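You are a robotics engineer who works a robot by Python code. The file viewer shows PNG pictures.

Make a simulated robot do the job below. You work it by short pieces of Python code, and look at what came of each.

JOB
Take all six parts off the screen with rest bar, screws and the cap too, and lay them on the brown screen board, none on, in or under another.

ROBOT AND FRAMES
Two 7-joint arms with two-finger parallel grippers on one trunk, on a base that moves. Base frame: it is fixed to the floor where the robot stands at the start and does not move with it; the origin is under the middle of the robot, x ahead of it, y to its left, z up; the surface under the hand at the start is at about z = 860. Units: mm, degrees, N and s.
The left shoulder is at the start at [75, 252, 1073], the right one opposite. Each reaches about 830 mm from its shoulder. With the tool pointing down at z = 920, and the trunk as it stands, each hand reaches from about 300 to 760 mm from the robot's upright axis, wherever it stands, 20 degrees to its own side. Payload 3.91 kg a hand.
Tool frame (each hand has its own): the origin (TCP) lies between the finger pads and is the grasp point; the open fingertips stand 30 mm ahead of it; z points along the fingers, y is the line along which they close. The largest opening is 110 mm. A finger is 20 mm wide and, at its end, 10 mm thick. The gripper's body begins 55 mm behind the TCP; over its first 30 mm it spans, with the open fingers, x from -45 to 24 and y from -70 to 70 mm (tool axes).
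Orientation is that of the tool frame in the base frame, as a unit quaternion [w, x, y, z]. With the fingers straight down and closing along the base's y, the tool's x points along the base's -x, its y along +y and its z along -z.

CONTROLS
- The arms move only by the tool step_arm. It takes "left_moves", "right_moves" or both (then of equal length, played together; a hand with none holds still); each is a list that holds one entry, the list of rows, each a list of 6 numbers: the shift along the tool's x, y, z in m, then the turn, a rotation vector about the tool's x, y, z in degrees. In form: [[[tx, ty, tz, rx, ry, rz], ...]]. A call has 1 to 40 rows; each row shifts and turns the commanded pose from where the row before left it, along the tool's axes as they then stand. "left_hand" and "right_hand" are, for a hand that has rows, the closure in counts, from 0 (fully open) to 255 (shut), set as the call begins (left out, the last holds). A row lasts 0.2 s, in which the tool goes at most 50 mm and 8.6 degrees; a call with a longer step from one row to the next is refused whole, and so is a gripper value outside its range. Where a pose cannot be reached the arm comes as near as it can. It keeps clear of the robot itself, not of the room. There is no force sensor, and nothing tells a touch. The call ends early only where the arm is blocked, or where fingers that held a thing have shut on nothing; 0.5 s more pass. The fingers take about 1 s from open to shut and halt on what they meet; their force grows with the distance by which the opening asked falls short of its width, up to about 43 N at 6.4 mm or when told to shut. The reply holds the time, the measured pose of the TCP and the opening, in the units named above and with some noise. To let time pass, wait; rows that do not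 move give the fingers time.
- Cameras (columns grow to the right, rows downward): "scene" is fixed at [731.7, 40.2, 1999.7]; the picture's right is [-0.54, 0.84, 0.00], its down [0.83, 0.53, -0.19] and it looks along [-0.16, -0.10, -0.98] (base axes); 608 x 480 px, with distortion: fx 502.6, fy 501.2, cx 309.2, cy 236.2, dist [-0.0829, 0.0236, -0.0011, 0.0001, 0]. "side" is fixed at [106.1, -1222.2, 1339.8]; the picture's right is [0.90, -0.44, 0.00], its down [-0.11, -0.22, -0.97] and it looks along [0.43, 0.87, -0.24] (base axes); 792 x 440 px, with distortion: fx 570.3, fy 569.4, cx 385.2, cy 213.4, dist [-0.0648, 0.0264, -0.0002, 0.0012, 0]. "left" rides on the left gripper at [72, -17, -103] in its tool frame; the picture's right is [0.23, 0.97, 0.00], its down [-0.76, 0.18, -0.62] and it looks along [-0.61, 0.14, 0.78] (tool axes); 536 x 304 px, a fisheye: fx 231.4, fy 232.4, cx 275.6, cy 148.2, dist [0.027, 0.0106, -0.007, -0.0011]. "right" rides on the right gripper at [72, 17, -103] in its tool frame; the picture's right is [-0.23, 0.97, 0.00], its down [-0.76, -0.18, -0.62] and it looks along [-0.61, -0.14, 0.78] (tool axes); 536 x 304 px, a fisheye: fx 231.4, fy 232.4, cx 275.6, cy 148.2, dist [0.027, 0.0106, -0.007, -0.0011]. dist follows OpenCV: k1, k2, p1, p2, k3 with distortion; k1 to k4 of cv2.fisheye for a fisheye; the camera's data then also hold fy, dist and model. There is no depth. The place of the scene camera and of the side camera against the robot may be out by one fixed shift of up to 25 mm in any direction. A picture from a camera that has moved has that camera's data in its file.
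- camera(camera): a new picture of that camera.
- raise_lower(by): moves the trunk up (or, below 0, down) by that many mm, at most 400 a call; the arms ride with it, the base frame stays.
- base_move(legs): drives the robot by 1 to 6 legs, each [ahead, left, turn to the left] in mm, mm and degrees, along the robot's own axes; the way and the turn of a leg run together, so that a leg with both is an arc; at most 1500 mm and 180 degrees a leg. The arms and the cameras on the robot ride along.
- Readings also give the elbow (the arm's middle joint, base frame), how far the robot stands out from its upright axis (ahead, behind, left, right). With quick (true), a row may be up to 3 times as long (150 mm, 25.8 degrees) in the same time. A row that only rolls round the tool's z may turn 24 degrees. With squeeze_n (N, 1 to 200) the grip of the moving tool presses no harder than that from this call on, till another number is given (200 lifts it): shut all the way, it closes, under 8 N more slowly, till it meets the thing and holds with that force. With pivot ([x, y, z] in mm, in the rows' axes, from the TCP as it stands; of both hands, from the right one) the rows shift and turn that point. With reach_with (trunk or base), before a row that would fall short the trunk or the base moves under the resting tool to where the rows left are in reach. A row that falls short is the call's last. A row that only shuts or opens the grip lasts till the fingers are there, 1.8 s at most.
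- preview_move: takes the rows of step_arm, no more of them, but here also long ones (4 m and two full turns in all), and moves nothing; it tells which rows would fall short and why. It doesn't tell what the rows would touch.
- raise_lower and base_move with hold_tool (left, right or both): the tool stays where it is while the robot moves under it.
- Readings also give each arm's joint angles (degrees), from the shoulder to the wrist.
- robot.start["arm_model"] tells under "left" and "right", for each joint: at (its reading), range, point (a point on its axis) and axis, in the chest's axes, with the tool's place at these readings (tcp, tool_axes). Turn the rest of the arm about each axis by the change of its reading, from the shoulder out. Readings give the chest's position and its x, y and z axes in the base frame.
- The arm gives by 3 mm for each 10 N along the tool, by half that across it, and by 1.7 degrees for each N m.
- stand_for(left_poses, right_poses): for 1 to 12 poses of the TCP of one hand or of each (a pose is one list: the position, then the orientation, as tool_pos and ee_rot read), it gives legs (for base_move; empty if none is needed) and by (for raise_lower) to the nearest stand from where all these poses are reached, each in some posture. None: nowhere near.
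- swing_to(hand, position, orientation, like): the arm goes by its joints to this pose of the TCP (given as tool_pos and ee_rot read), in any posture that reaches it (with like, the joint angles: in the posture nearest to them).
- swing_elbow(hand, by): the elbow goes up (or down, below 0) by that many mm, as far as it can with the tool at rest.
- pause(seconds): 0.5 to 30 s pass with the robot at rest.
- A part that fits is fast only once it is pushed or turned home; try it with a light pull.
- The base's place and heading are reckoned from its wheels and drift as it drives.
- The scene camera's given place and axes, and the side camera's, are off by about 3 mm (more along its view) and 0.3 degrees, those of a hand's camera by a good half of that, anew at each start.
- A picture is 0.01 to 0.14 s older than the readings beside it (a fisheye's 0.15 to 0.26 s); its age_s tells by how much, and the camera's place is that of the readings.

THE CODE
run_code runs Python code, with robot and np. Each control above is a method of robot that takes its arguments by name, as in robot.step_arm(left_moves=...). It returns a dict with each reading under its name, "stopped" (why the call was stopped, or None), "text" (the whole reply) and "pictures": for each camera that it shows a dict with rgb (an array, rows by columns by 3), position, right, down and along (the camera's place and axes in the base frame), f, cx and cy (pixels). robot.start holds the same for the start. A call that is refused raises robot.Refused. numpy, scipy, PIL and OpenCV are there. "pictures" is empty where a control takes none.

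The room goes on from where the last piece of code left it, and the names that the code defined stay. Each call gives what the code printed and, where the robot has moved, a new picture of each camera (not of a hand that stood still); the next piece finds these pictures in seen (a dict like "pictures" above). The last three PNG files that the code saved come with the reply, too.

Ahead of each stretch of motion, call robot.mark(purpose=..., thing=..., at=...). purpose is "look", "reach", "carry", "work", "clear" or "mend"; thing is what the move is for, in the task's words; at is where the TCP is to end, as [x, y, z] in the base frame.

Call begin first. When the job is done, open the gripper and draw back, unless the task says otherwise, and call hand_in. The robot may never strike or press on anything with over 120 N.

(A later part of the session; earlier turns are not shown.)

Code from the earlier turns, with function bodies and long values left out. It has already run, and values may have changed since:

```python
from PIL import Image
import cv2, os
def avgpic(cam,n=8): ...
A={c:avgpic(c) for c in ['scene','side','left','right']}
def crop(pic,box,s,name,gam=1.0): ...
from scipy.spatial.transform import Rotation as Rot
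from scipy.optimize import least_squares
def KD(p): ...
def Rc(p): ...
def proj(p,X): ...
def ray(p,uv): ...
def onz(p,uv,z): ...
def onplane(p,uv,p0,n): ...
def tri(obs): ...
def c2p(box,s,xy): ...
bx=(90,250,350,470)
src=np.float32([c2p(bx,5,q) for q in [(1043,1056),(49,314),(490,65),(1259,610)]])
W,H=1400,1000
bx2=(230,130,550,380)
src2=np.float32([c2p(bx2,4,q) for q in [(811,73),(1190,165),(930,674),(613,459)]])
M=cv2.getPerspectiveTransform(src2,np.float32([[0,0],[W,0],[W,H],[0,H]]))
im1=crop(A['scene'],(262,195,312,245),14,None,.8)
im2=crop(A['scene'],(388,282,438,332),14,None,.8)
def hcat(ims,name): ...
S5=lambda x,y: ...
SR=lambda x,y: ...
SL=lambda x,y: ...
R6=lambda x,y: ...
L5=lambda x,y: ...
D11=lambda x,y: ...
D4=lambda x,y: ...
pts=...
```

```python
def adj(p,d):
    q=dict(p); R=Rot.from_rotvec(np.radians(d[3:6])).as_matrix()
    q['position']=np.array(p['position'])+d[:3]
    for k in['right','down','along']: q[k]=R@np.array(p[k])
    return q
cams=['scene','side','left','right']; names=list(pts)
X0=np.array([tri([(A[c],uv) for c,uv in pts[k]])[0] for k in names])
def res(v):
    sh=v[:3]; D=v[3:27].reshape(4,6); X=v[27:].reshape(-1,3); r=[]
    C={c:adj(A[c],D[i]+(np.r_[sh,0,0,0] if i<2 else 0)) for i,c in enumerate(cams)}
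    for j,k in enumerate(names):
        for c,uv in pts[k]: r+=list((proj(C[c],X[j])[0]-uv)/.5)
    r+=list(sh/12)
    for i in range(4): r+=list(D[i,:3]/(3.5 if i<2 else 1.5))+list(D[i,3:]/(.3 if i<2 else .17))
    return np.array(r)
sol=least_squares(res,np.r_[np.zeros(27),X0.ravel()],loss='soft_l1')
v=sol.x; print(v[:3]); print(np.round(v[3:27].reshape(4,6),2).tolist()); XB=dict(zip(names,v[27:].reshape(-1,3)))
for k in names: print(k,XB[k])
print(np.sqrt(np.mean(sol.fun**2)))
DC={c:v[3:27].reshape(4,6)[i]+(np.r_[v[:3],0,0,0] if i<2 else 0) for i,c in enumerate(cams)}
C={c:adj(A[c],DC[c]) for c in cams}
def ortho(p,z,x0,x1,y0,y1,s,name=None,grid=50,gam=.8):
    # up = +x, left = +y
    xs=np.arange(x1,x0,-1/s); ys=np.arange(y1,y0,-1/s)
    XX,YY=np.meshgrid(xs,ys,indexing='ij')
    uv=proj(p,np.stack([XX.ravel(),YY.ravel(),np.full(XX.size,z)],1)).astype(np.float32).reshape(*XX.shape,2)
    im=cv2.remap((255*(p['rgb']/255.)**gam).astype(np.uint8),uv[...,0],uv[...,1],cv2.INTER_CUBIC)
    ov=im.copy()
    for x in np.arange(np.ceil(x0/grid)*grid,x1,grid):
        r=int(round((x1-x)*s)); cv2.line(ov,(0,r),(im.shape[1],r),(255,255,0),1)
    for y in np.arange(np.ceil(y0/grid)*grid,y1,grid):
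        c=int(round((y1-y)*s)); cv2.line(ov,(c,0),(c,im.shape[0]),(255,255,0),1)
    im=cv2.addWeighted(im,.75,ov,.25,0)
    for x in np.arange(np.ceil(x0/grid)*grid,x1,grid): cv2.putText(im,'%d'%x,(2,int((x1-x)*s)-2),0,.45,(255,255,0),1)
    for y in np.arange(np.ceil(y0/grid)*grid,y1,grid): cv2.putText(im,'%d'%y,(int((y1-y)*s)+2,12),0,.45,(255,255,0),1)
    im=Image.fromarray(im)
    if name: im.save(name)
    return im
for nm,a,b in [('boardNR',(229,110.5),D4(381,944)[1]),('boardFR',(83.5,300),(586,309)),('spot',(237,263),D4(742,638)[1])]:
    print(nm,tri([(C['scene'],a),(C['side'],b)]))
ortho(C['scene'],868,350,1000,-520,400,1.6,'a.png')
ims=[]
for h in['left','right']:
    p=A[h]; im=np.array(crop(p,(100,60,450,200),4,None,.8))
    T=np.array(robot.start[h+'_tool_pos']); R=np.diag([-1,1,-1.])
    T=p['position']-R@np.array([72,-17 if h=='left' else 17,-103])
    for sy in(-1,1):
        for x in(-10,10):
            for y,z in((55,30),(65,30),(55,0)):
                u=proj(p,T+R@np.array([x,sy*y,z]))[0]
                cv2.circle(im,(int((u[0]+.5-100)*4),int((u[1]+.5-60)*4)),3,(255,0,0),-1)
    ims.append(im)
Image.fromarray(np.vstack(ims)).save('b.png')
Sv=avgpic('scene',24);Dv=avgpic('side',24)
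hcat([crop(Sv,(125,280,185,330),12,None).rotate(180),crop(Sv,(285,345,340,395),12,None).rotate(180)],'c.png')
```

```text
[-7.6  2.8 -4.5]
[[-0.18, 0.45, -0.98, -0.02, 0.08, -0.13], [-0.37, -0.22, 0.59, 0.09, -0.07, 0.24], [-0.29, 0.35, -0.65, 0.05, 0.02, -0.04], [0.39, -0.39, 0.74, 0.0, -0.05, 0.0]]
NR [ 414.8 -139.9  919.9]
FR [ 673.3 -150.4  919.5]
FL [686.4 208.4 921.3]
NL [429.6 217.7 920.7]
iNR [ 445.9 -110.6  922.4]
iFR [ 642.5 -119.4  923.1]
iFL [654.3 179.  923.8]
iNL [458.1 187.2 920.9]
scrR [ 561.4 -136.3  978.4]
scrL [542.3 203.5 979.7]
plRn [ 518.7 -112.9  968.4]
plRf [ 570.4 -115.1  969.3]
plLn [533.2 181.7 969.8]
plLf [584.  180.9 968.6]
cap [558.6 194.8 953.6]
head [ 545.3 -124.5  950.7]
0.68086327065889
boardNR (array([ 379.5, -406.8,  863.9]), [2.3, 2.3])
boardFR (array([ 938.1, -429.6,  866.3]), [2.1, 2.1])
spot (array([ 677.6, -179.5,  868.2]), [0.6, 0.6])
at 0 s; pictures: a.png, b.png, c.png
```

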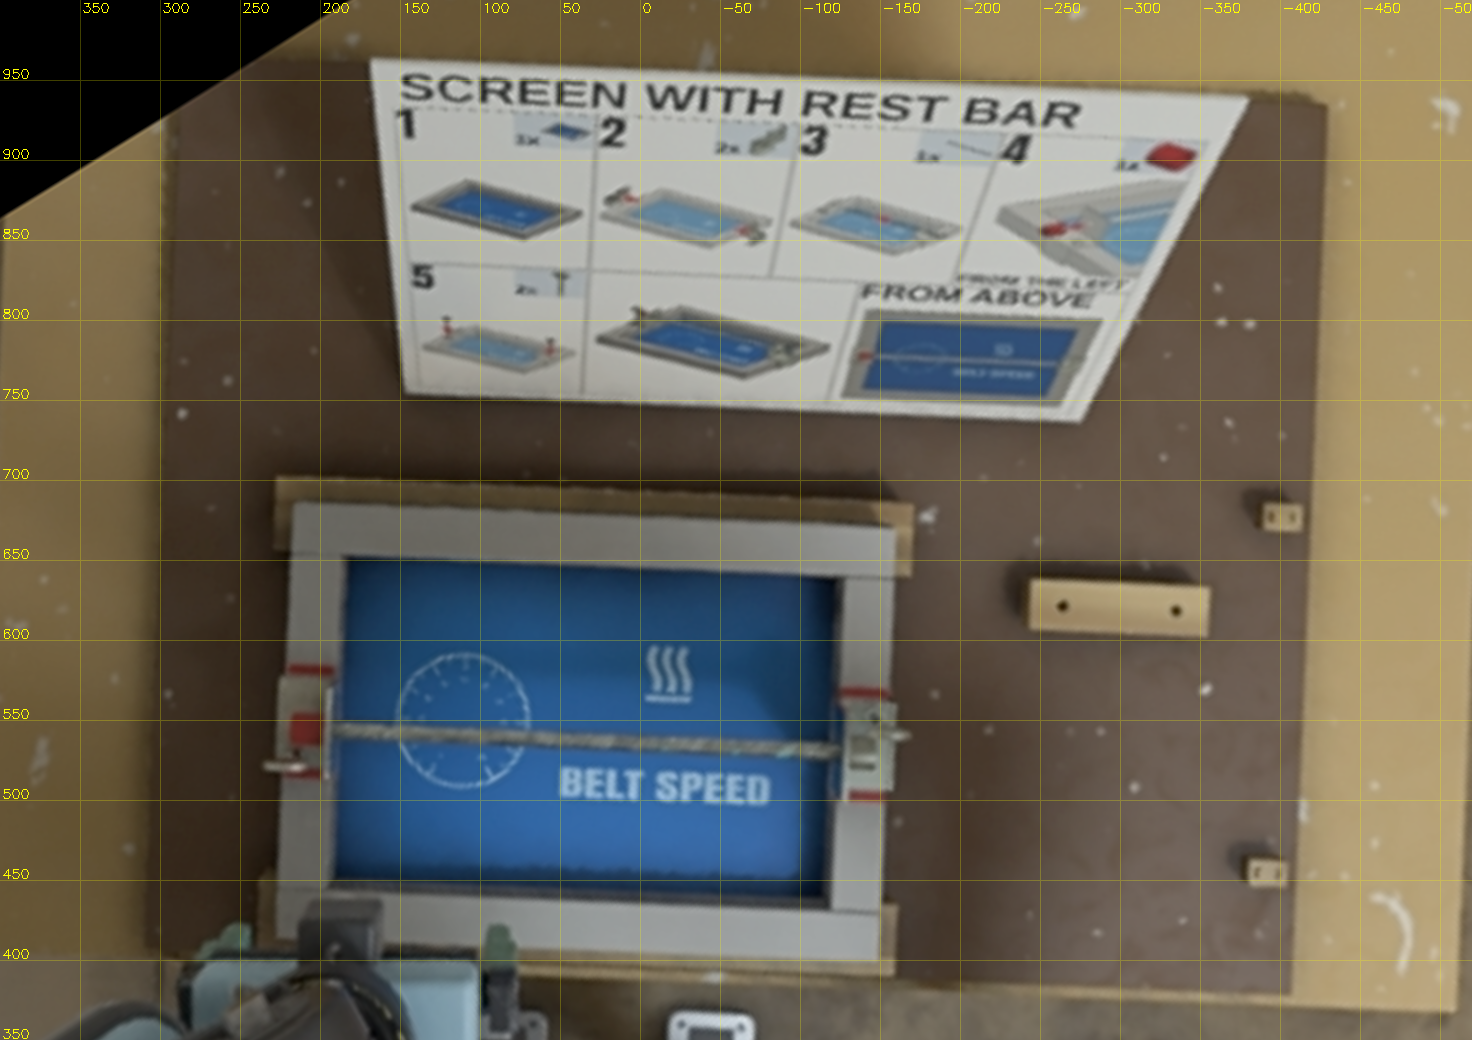

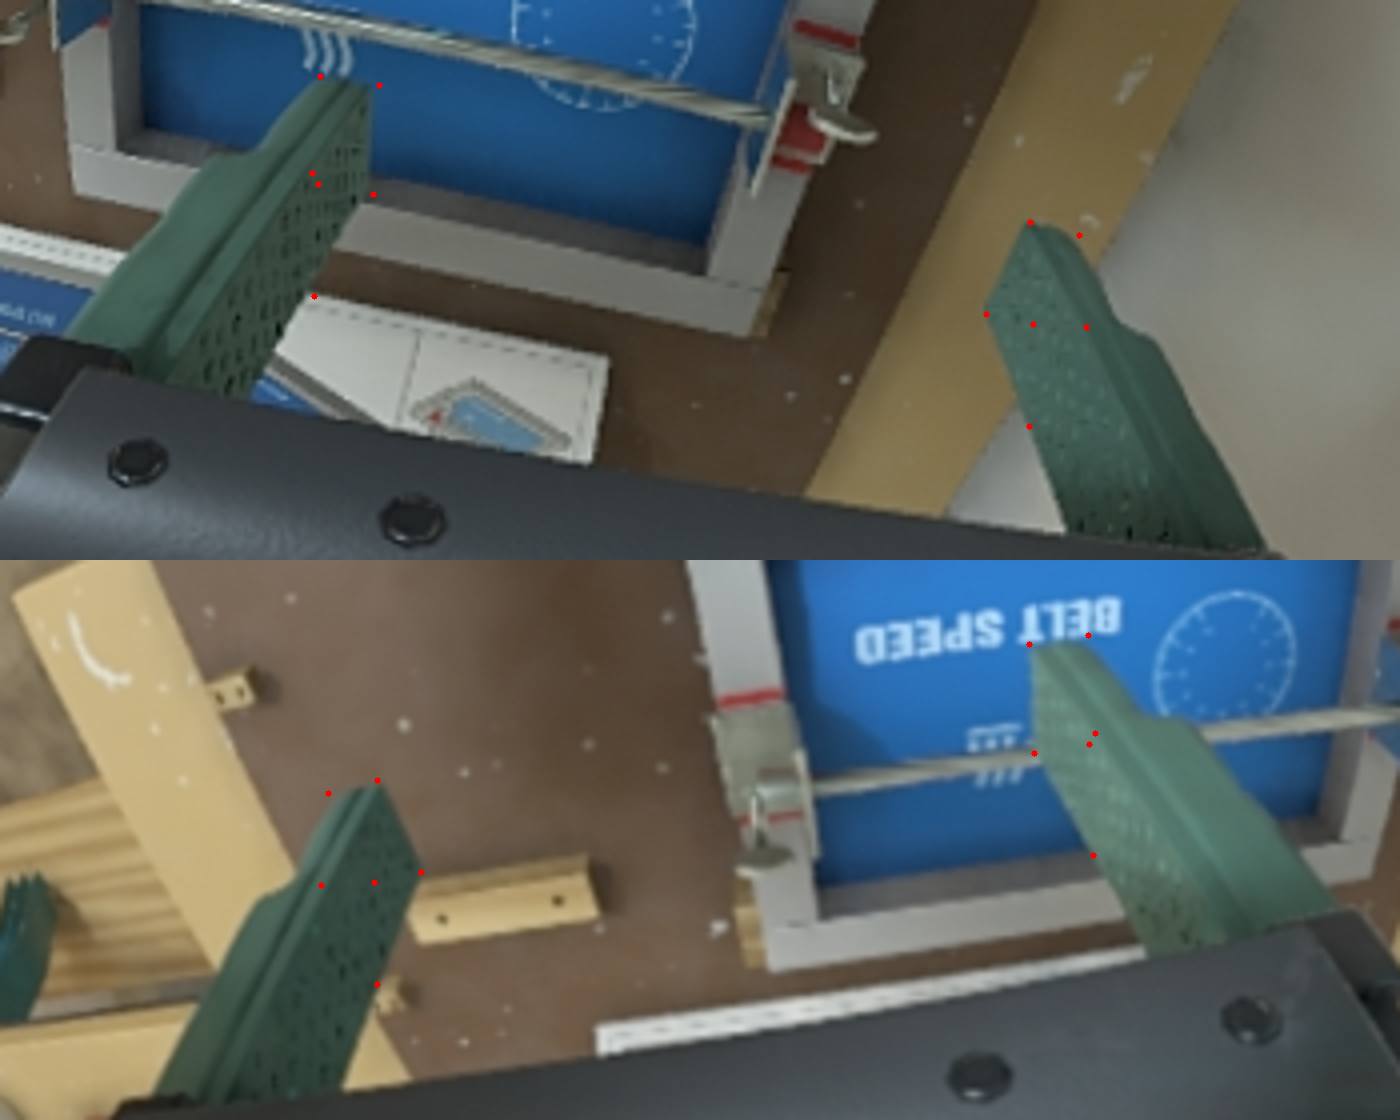

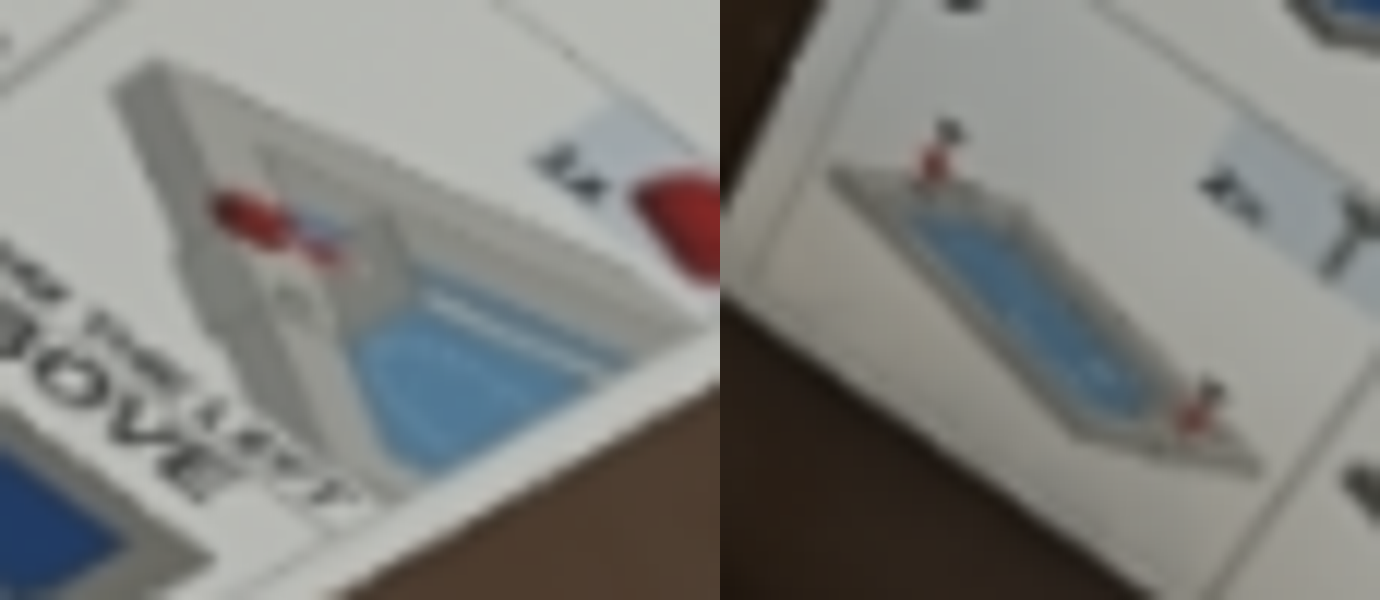

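```python
r=robot.camera(camera='left'); print(r['text'])
R0=np.diag([-1,1,-1.])
def Rz(a): return Rot.from_euler('z',a,degrees=True).as_matrix()
def Rdown(psi): return Rz(psi)@R0
def q2R(q): return Rot.from_quat([q[1],q[2],q[3],q[0]]).as_matrix()
def R2q(R):
    q=Rot.from_matrix(R).as_quat(); return [q[3],q[0],q[1],q[2]]
AM=robot.start['arm_model']
def fk(h,q,rd):
    m=AM[h]; R=np.eye(3); t=np.zeros(3); js=[]
    for i in range(7):
        p=np.array(m['point'][i]); a=np.array(m['axis'][i]); a=a/np.linalg.norm(a)
        js.append(R@p+t)
        Ri=Rot.from_rotvec(a*np.radians(q[i]-m['at'][i])).as_matrix()
        t=t+R@(p-Ri@p); R=R@Ri
    Cx=np.array(rd['chest axes']).T; c=np.array(rd['chest position'])
    return c+Cx@(R@np.array(m['tcp'])+t), Cx@R@np.array(m['tool_axes']).T, [c+Cx@j for j in js]
def ik(h,P,R,rd,q0=None,ez=None):
    q0=np.array(rd[h+'_joint angles'] if q0 is None else q0,float); rg=np.array(AM[h]['range'],float); rg[6]=[-720,720]
    def f(q):
        p,r,js=fk(h,q,rd)
        return np.r_[p-P,300*Rot.from_matrix(r@R.T).as_rotvec(),.01*(q-q0)[:6],0 if ez is None else .1*(js[3][2]-ez)]
    s=least_squares(f,np.clip(q0,rg[:,0]+.1,rg[:,1]-.1),bounds=(rg[:,0],rg[:,1]))
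    return s.x,round(float(np.linalg.norm(s.fun[:6])),1),fk(h,s.x,rd)[2][3]
rd=robot.start
for h,Pp in(('left',[542,203,1002]),('right',[561,-136,1002])):
    print(fk(h,rd[h+'_joint angles'],rd)[0])
    for ez in(None,1100,1150,1200,1250): print(h,ez,*ik(h,np.array(Pp),R0,rd,ez=ez))
for h in('left','right'):
    ps=np.array([robot.camera(camera=h)['pictures'][h]['position'] for i in range(5)]);print(ps)
print(robot.preview_move(left_moves=[[[-.053,.065,.184,0,0,90],[0,0,0,0,0,90],[0,0,0,0,0,90]]],right_moves=[[[-.147,-.01,.183,0,0,90],[0,0,0,0,0,90],[0,0,0,0,0,90]]])['text'])
```

```text
taken
[ 489.7  139.1 1185.7]
left None [135.3  38.5 -89.2  93.1 101.3 -98.7  55.5] 0.0 [ 346.3  436.  1139.8]
left 1100 [ 125.5   37.4  -75.2   93.1   94.2 -107.    56.7] 0.0 [ 356.   431.5 1100.1]
left 1150 [137.9  38.5 -92.8  93.1 103.2 -96.6  55.1] 0.0 [ 343.7  435.8 1150. ]
left 1200 [ 150.2   36.4 -110.5   93.1  112.5  -86.4   51.8] 0.0 [ 330.1  427.3 1199.9]
left 1250 [ 161.5   31.1 -128.    93.1  123.6  -76.1   46.2] 0.0 [ 314.9  404.  1249.7]
[ 413.3 -125.5 1185.4]
right None [ 134.    27.4  -88.    84.8  -79.6   98.6 -121.7] 0.0 [ 376.9 -378.4 1140.7]
right 1100 [ 125.1   26.2  -74.5   84.8  -88.3  107.2 -120.7] 0.0 [ 385.5 -372.7 1100.1]
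right 1150 [ 136.1   27.4  -91.1   84.8  -77.6   96.7 -122. ] 0.0 [ 374.6 -378.4 1150. ]
right 1200 [ 147.3   25.8 -108.    84.8  -66.5   86.3 -125.4] 0.0 [ 360.6 -370.6 1199.8]
right 1250 [ 158.2   20.7 -125.6   84.8  -53.1   75.8 -131.5] 0.0 [ 342.6 -346.3 1249.7]
[[ 418.4  121.9 1289.9]
 [ 418.4  121.9 1289.9]
 [ 418.4  121.9 1289.9]
 [ 418.4  121.9 1289.9]
 [ 418.4  121.9 1289.9]]
[[ 340.7 -109.5 1287.9]
 [ 340.7 -109.5 1287.9]
 [ 340.7 -109.5 1287.9]
 [ 340.7 -109.5 1287.9]
 [ 340.7 -109.5 1287.9]]
left hand would fall short: row 3 (row 3: joint 7 at its end (1 is at the shoulder); short by 1.0 mm and 41.0 degrees; another posture of the arm reaches the last pose; with reach_with the robot looks for a place from which the rows are in reach)
at 0 s; pictures: scene, side
```

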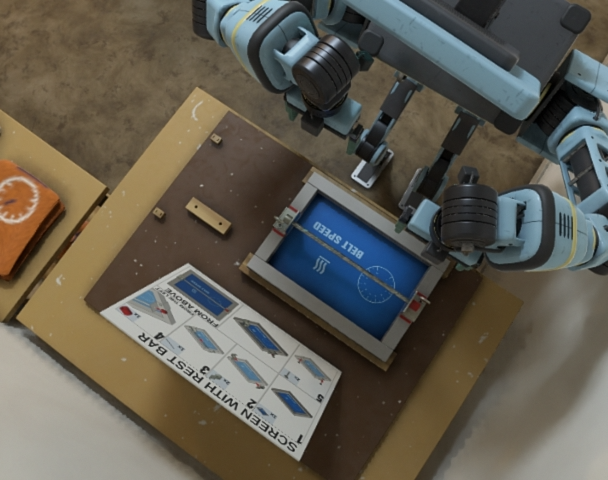

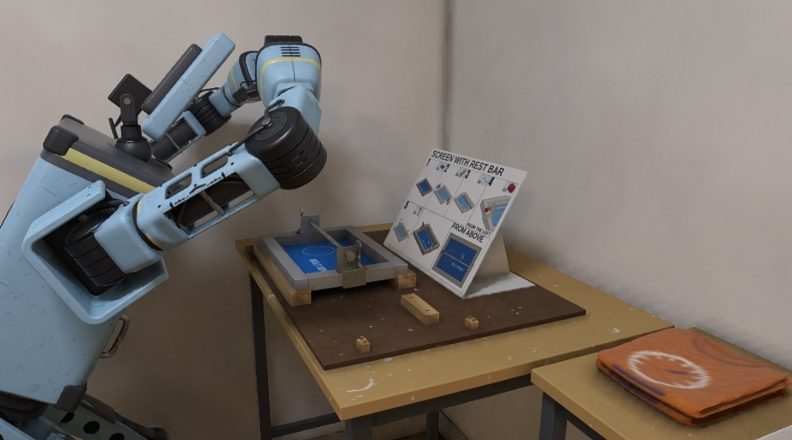

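```python
CMD={'left':[np.array([489.7,138.8,1186.2]),R0.copy()],'right':[np.array([413.5,-126.1,1185.]),R0.copy()]}
def cnt(w): return int(round(np.clip(255*(1-w/110),0,255)))
def torows(h,poses):
    P,R=CMD[h]; rows=[]
    for p,r in poses:
        rows.append([float(x) for x in np.r_[R.T@(np.array(p)-P)/1000,Rot.from_matrix(R.T@r).as_rotvec(degrees=True)]]); P,R=np.array(p,float),r
    return [[0.0 if abs(x)<1e-9 else x for x in r] for r in rows]
LOG=[]
def go(left=None,right=None,lw=None,rw=None,preview=False,**kw):
    global last
    ps={'left':left,'right':right}; n=max(len(x) for x in ps.values() if x); a={}
    for h,w in(('left',lw),('right',rw)):
        if ps[h]:
            ps[h]=list(ps[h])+[ps[h][-1]]*(n-len(ps[h])); a[h+'_moves']=[torows(h,ps[h])]
            if w is not None and not preview: a[h+'_hand']=cnt(w)
    if preview:
        print(robot.preview_move(**a)['text']); return
    r=robot.step_arm(**a,**kw); last=r; LOG.append(r)
    if r['stopped']: print('STOPPED',r['text'])
    for h in ps:
        if ps[h]:
            CMD[h]=[np.array(ps[h][-1][0],float),ps[h][-1][1]]
            e=Rot.from_matrix(q2R(r[h+'_ee_rot'])@CMD[h][1].T).as_rotvec(degrees=True)
            print(h,'t',r['time'],'pos',r[h+'_tool_pos'],'err',np.array(r[h+'_tool_pos'])-CMD[h][0],'rot',e,'w',r[h+'_gripper_width'],'q',r[h+'_joint angles'])
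    r['cmd']={h:[CMD[h][0].copy(),CMD[h][1].copy()] for h in CMD}
    return r
def lin(p0,p1,a0,a1,n,ease=False):
    ts=np.arange(1,n+1)/n
    if ease: ts=.5*ts+.5*(1-np.cos(np.pi*ts))/2
    return [(np.array(p0,float)*(1-t)+np.array(p1,float)*t,Rdown(a0+(a1-a0)*t)) for t in ts]
def hold(h,n=1): return [tuple(CMD[h])]*n
robot.mark(purpose='reach',thing='screws',at=[542,203,1002])
Lp=lin(CMD['left'][0],[535,196,1065],0,-30,22); Rp=lin(CMD['right'][0],[555,-136,1065],0,-187,22)
r1=go(Lp,Rp,lw=44,rw=44)
print(r1['text']); print(r1['pictures'].keys())
```

```text
left t 4.9 pos [534.8, 194.7, 1063.5] err [-0.2 -1.3 -1.5] rot [-0.1  0.3  0.2] w 44.4 q [142.5, 35.9, -89.0, 89.0, 107.2, -103.4, 25.4]
right t 4.9 pos [555.3, -138.7, 1065.4] err [ 0.3 -2.7  0.4] rot [0.2 0.2 0.1] w 43.5 q [156.3, 23.6, -112.0, 80.7, -57.7, 89.3, 57.7]
time: 4.9
left_tool_pos: [534.8, 194.7, 1063.5]
left_ee_rot: [-0.002, 0.257, 0.966, -0.001]
left_gripper_width: 44.4
left_joint angles: [142.5, 35.9, -89.0, 89.0, 107.2, -103.4, 25.4]
left_elbow: [343.8, 421.7, 1171.8]
right_tool_pos: [555.3, -138.7, 1065.4]
right_ee_rot: [-0.002, 0.998, -0.06, -0.002]
right_gripper_width: 43.5
right_joint angles: [156.3, 23.6, -112.0, 80.7, -57.7, 89.3, 57.7]
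right_elbow: [344.5, -359.4, 1242.7]
left joints allow a turn about the tool's z of: [200.0, -150.0]
right joints allow a turn about the tool's z of: [120.0, -230.0]
trunk travel left (down, up): [-336.0, 178.0]
robot x, y, heading: [1.2, 2.3, -0.2]
stands out: [654.0, 309.0, 491.0, 438.0]
chest position: [57.6, 0.1, 1082.6]
chest axes: [[0.8514, 0.0, -0.5245], [0.0, 1.0, 0.0], [0.5245, 0.0, 0.8514]]
dict_keys([])
at 5 s; pictures: scene, right, left, side
```

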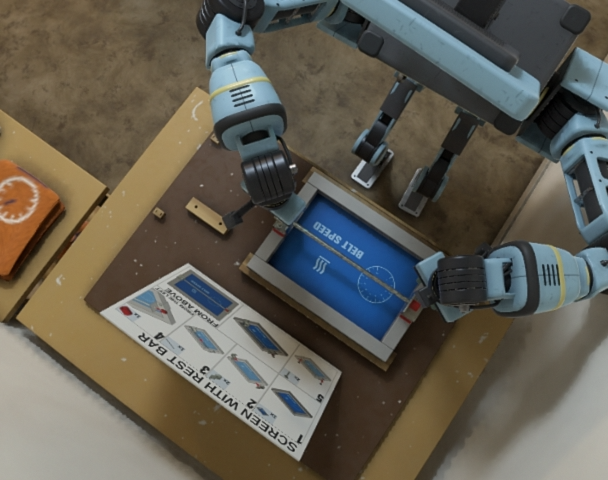

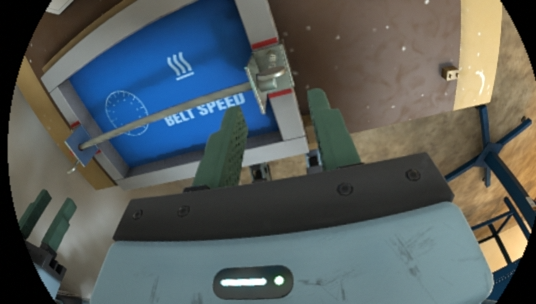

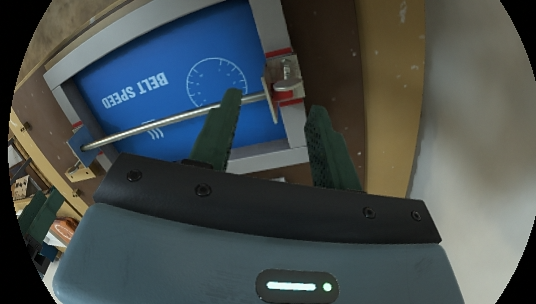

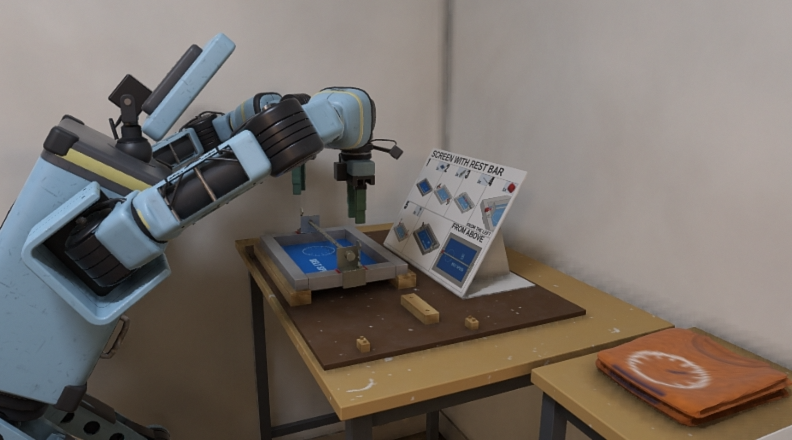

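```python
def snap(cs=('left','right','side','scene'),n=6):
    o={c:avgpic(c,n) for c in cs}
    for c in('side','scene'):
        if c in o: o[c]=adj(o[c],DC[c])
    for c in('left','right'):
        if c in o: o[c]['cmd']=[CMD[c][0].copy(),CMD[c][1].copy()]; o[c]['rd']=last
    return o
B1=snap()
for h in('left','right'):
    print(B1[h]['position'], seen[h]['position'], np.array(last[h+'_tool_pos'])+q2R(last[h+'_ee_rot'])@np.array([72,-17 if h=='left' else 17,-103]), fk(h,last[h+'_joint angles'],last)[0])
crop(B1['left'],(220,30,340,130),10,'a.png',.7)
crop(B1['right'],(215,25,335,125),10,'b.png',.9)
crop(B1['side'],(280,170,400,300),9,'c.png',.7)
```

```text
[ 465.3  216.7 1168.3] [ 465.3  216.7 1168.3] [ 464.3  215.8 1166.8] [ 534.9  195.2 1064.1]
[ 625.4 -164.1 1165.7] [ 625.4 -164.1 1165.7] [ 625.1 -164.6 1168. ] [ 554.7 -137.2 1065. ]
at 5 s; pictures: a.png, b.png, c.png
```

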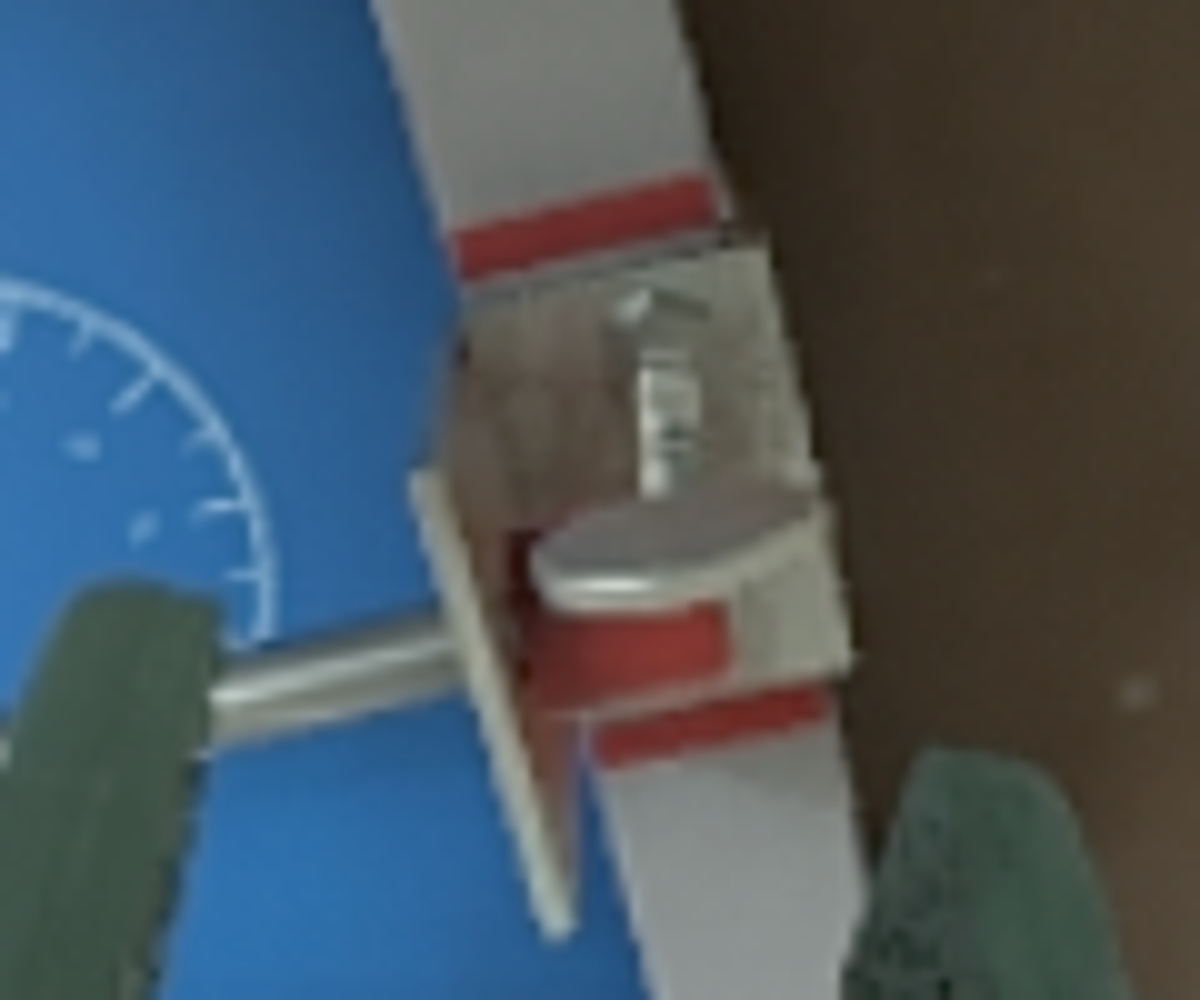

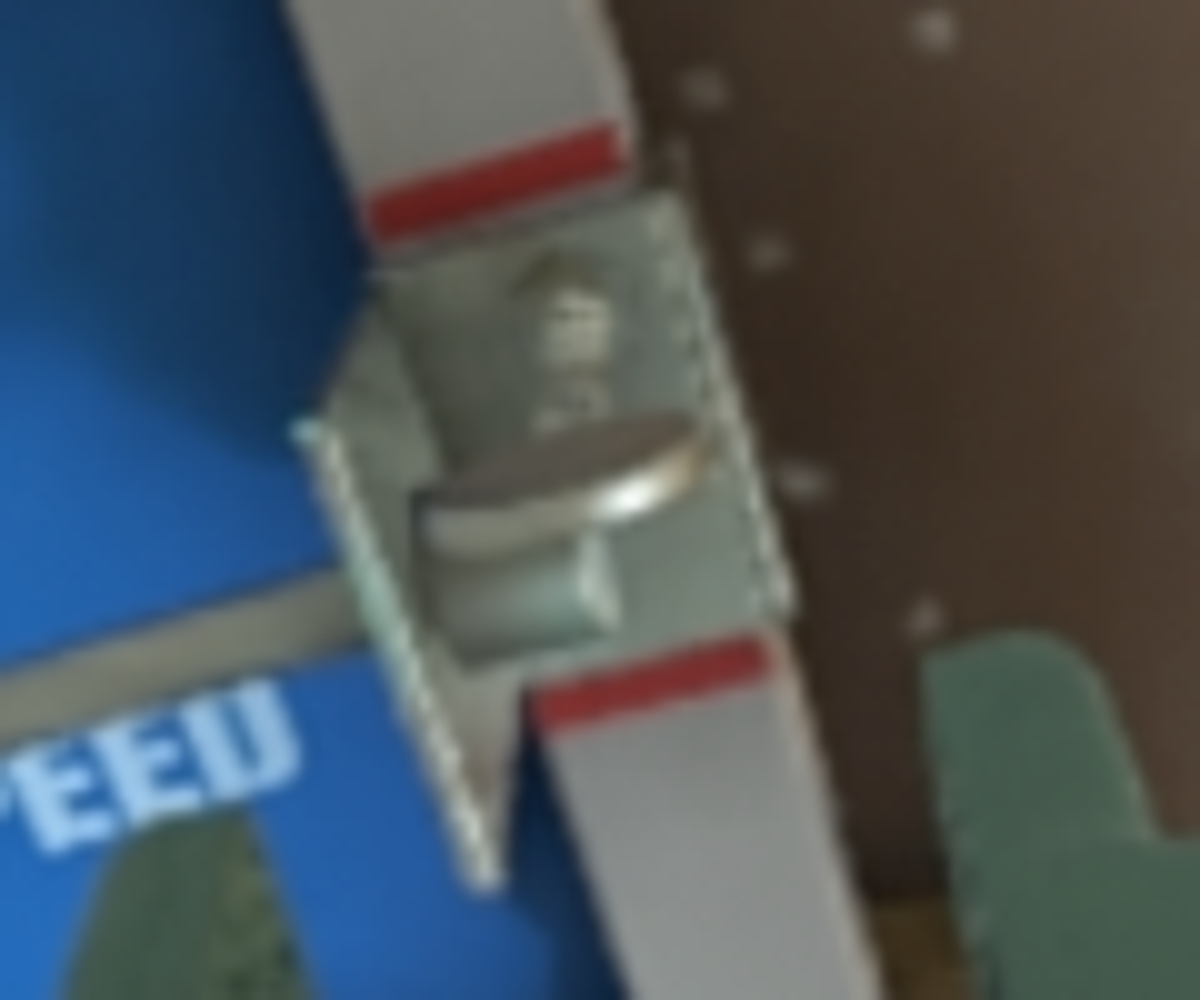

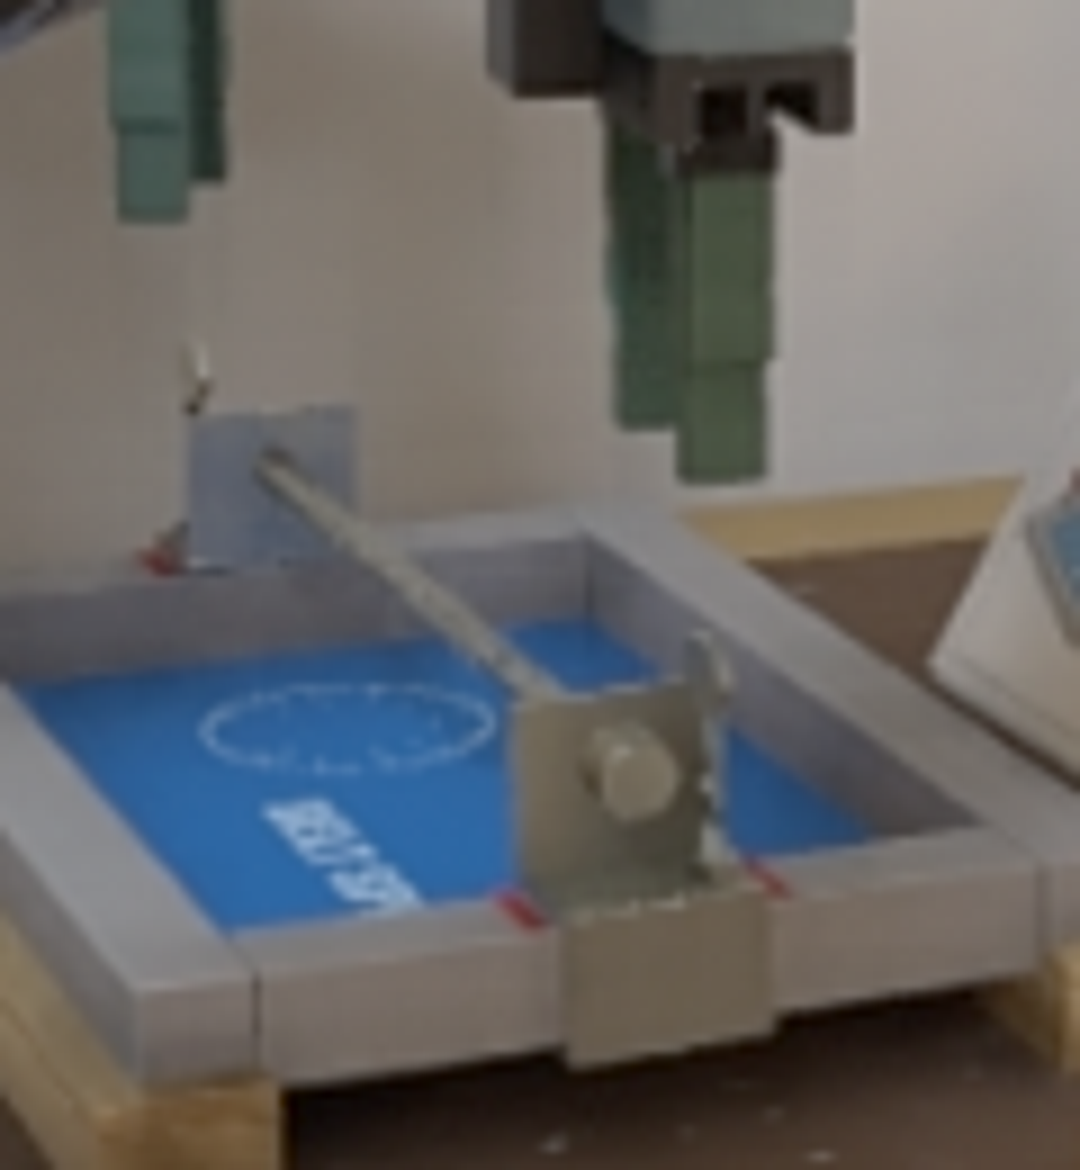

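```python
Lp=lin(CMD['left'][0],[541.5,203.5,1032],-30,-92,10); Rp=lin(CMD['right'][0],[561,-135.5,1032],-187,-272,10)
r2=go(Lp,Rp)
print([l for l in r2['text'].split('\n') if 'allow' in l])
B2=snap()
for h in('left','right'):
    print(B2[h]['position'], CMD[h][0]+CMD[h][1]@np.array([72,-17 if h=='left' else 17,-103]), fk(h,last[h+'_joint angles'],last)[0])
crop(B2['left'],(215,30,335,135),10,'a.png',.7)
crop(B2['right'],(215,30,335,135),10,'b.png',.9)
crop(B2['side'],(280,170,400,300),9,'c.png',.7)
```

```text
left t 8.0 pos [539.2, 196.8, 1035.3] err [-2.3 -6.7  3.3] rot [0.4 0.1 0.1] w 44.4 q [136.8, 37.1, -86.5, 90.4, 102.6, -102.7, -36.9]
right t 8.0 pos [561.5, -135.4, 1031.6] err [ 0.5  0.1 -0.4] rot [0.2 0.2 0.2] w 43.5 q [153.1, 22.8, -113.2, 81.4, -59.8, 85.8, 143.2]
["left joints allow a turn about the tool's z of: [130.0, -210.0]", "right joints allow a turn about the tool's z of: [40.0, -320.0]"]
[ 526.6  270.5 1138.9] [ 527.  276. 1135.] [ 540.3  197.9 1034. ]
[ 541.5 -207.9 1134.5] [ 541.5 -206.9 1135. ] [ 560.9 -134.8 1031.5]
at 8 s; pictures: scene, right, left, side, a.png, b.png, c.png
```

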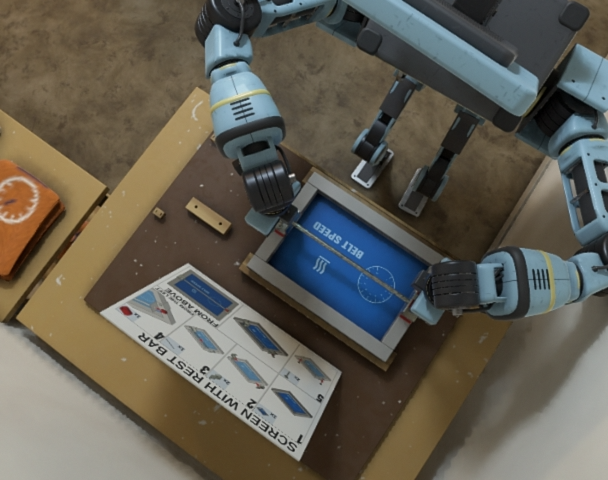

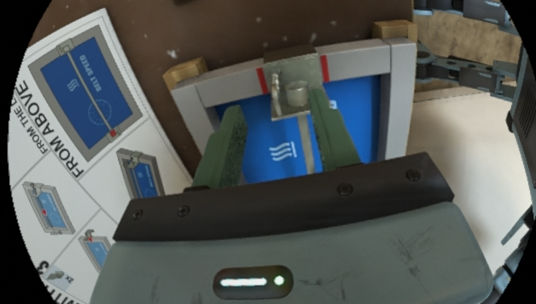

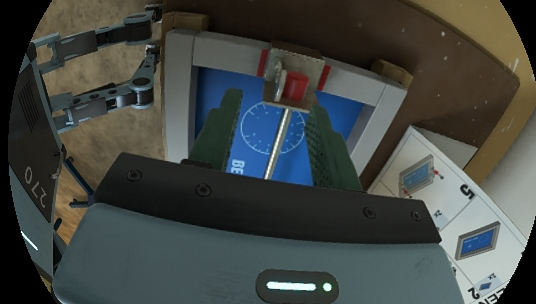

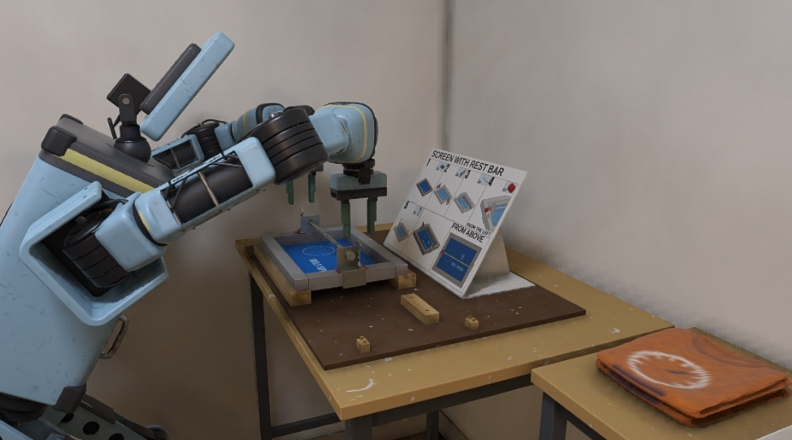

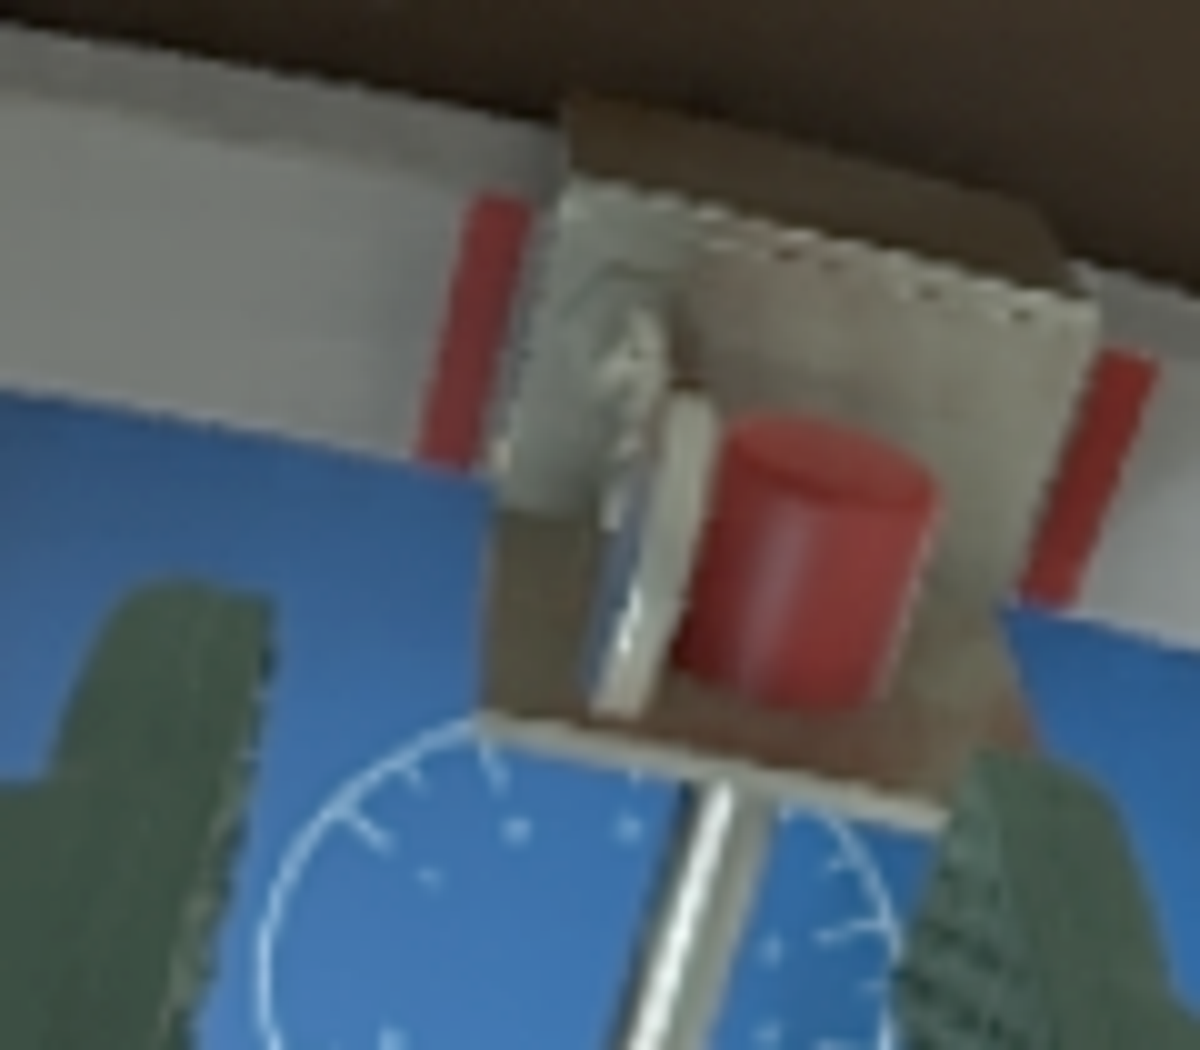

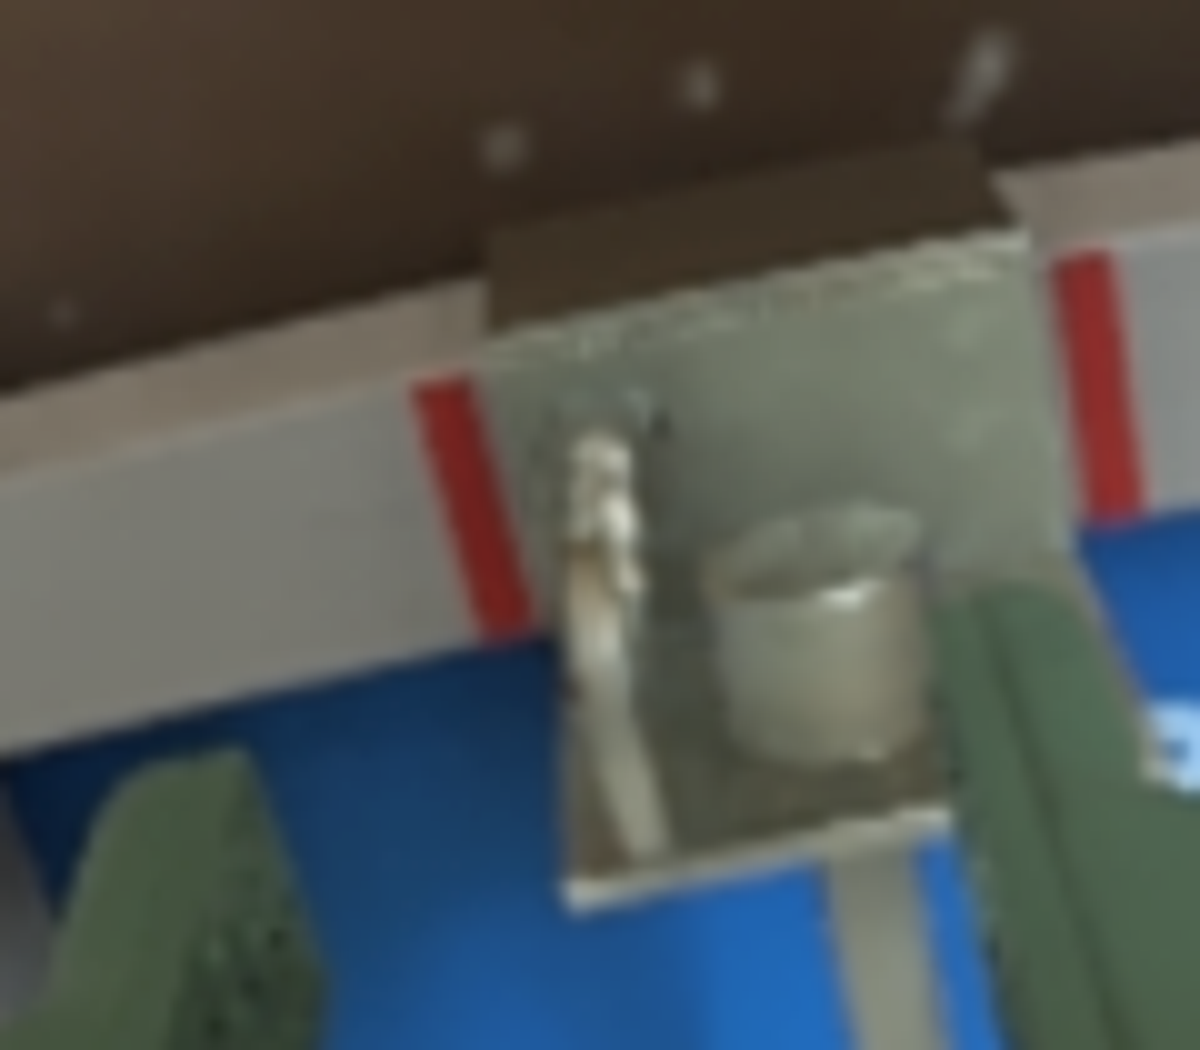

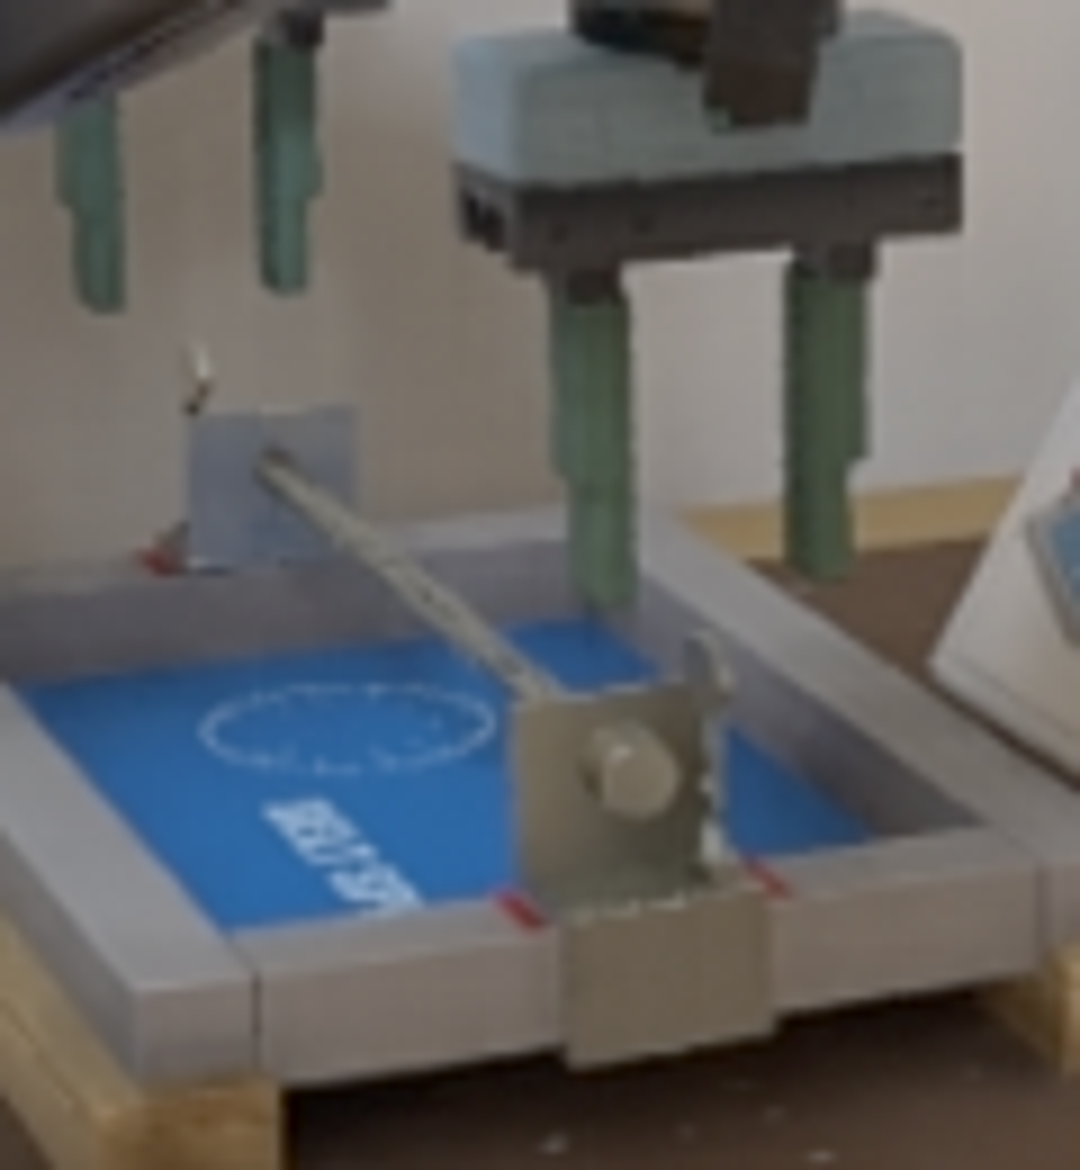

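```python
print(last['text'])
crop(B2['scene'],(470,60,608,340),5,'a.png',.7)
crop(A['scene'],(470,60,608,340),5,'b.png',.7)
crop(B2['left'],(0,0,536,304),3,'c.png',.6)
for uv in[(530,183),(543,162)]: print(onz(C['scene'],uv,0))
for uv in [(445,20),(445,130)]:
    for y in(450,500,550,600): print(y,onplane(C['side'],uv,[0,y,0],np.array([0,1,0])))
```

```text
time: 8.0
left_tool_pos: [539.2, 196.8, 1035.3]
left_ee_rot: [-0.003, 0.719, 0.695, 0.002]
left_gripper_width: 44.4
left_joint angles: [136.8, 37.1, -86.5, 90.4, 102.6, -102.7, -36.9]
left_elbow: [349.6, 432.0, 1150.3]
right_tool_pos: [561.5, -135.4, 1031.6]
right_ee_rot: [0.0, -0.696, 0.718, 0.002]
right_gripper_width: 43.5
right_joint angles: [153.1, 22.8, -113.2, 81.4, -59.8, 85.8, 143.2]
right_elbow: [350.9, -356.5, 1228.5]
left joints allow a turn about the tool's z of: [130.0, -210.0]
right joints allow a turn about the tool's z of: [40.0, -320.0]
trunk travel left (down, up): [-336.0, 178.0]
robot x, y, heading: [1.2, 2.2, -0.2]
stands out: [619.0, 310.0, 493.0, 439.0]
chest position: [55.8, -3.7, 1083.9]
chest axes: [[0.8531, 0.0021, -0.5218], [0.0, 1.0, 0.0041], [0.5218, -0.0035, 0.853]]
[-295.4  496.1    0. ]
[-409.6  501.5    0. ]
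450 [1128.2  450.  1506.3]
500 [1159.   500.  1511.4]
550 [1189.9  550.  1516.5]
600 [1220.7  600.  1521.6]
450 [1137.9  450.  1145.6]
500 [1169.1  500.  1139.9]
550 [1200.2  550.  1134.2]
600 [1231.3  600.  1128.5]
at 8 s; pictures: a.png, b.png, c.png
```

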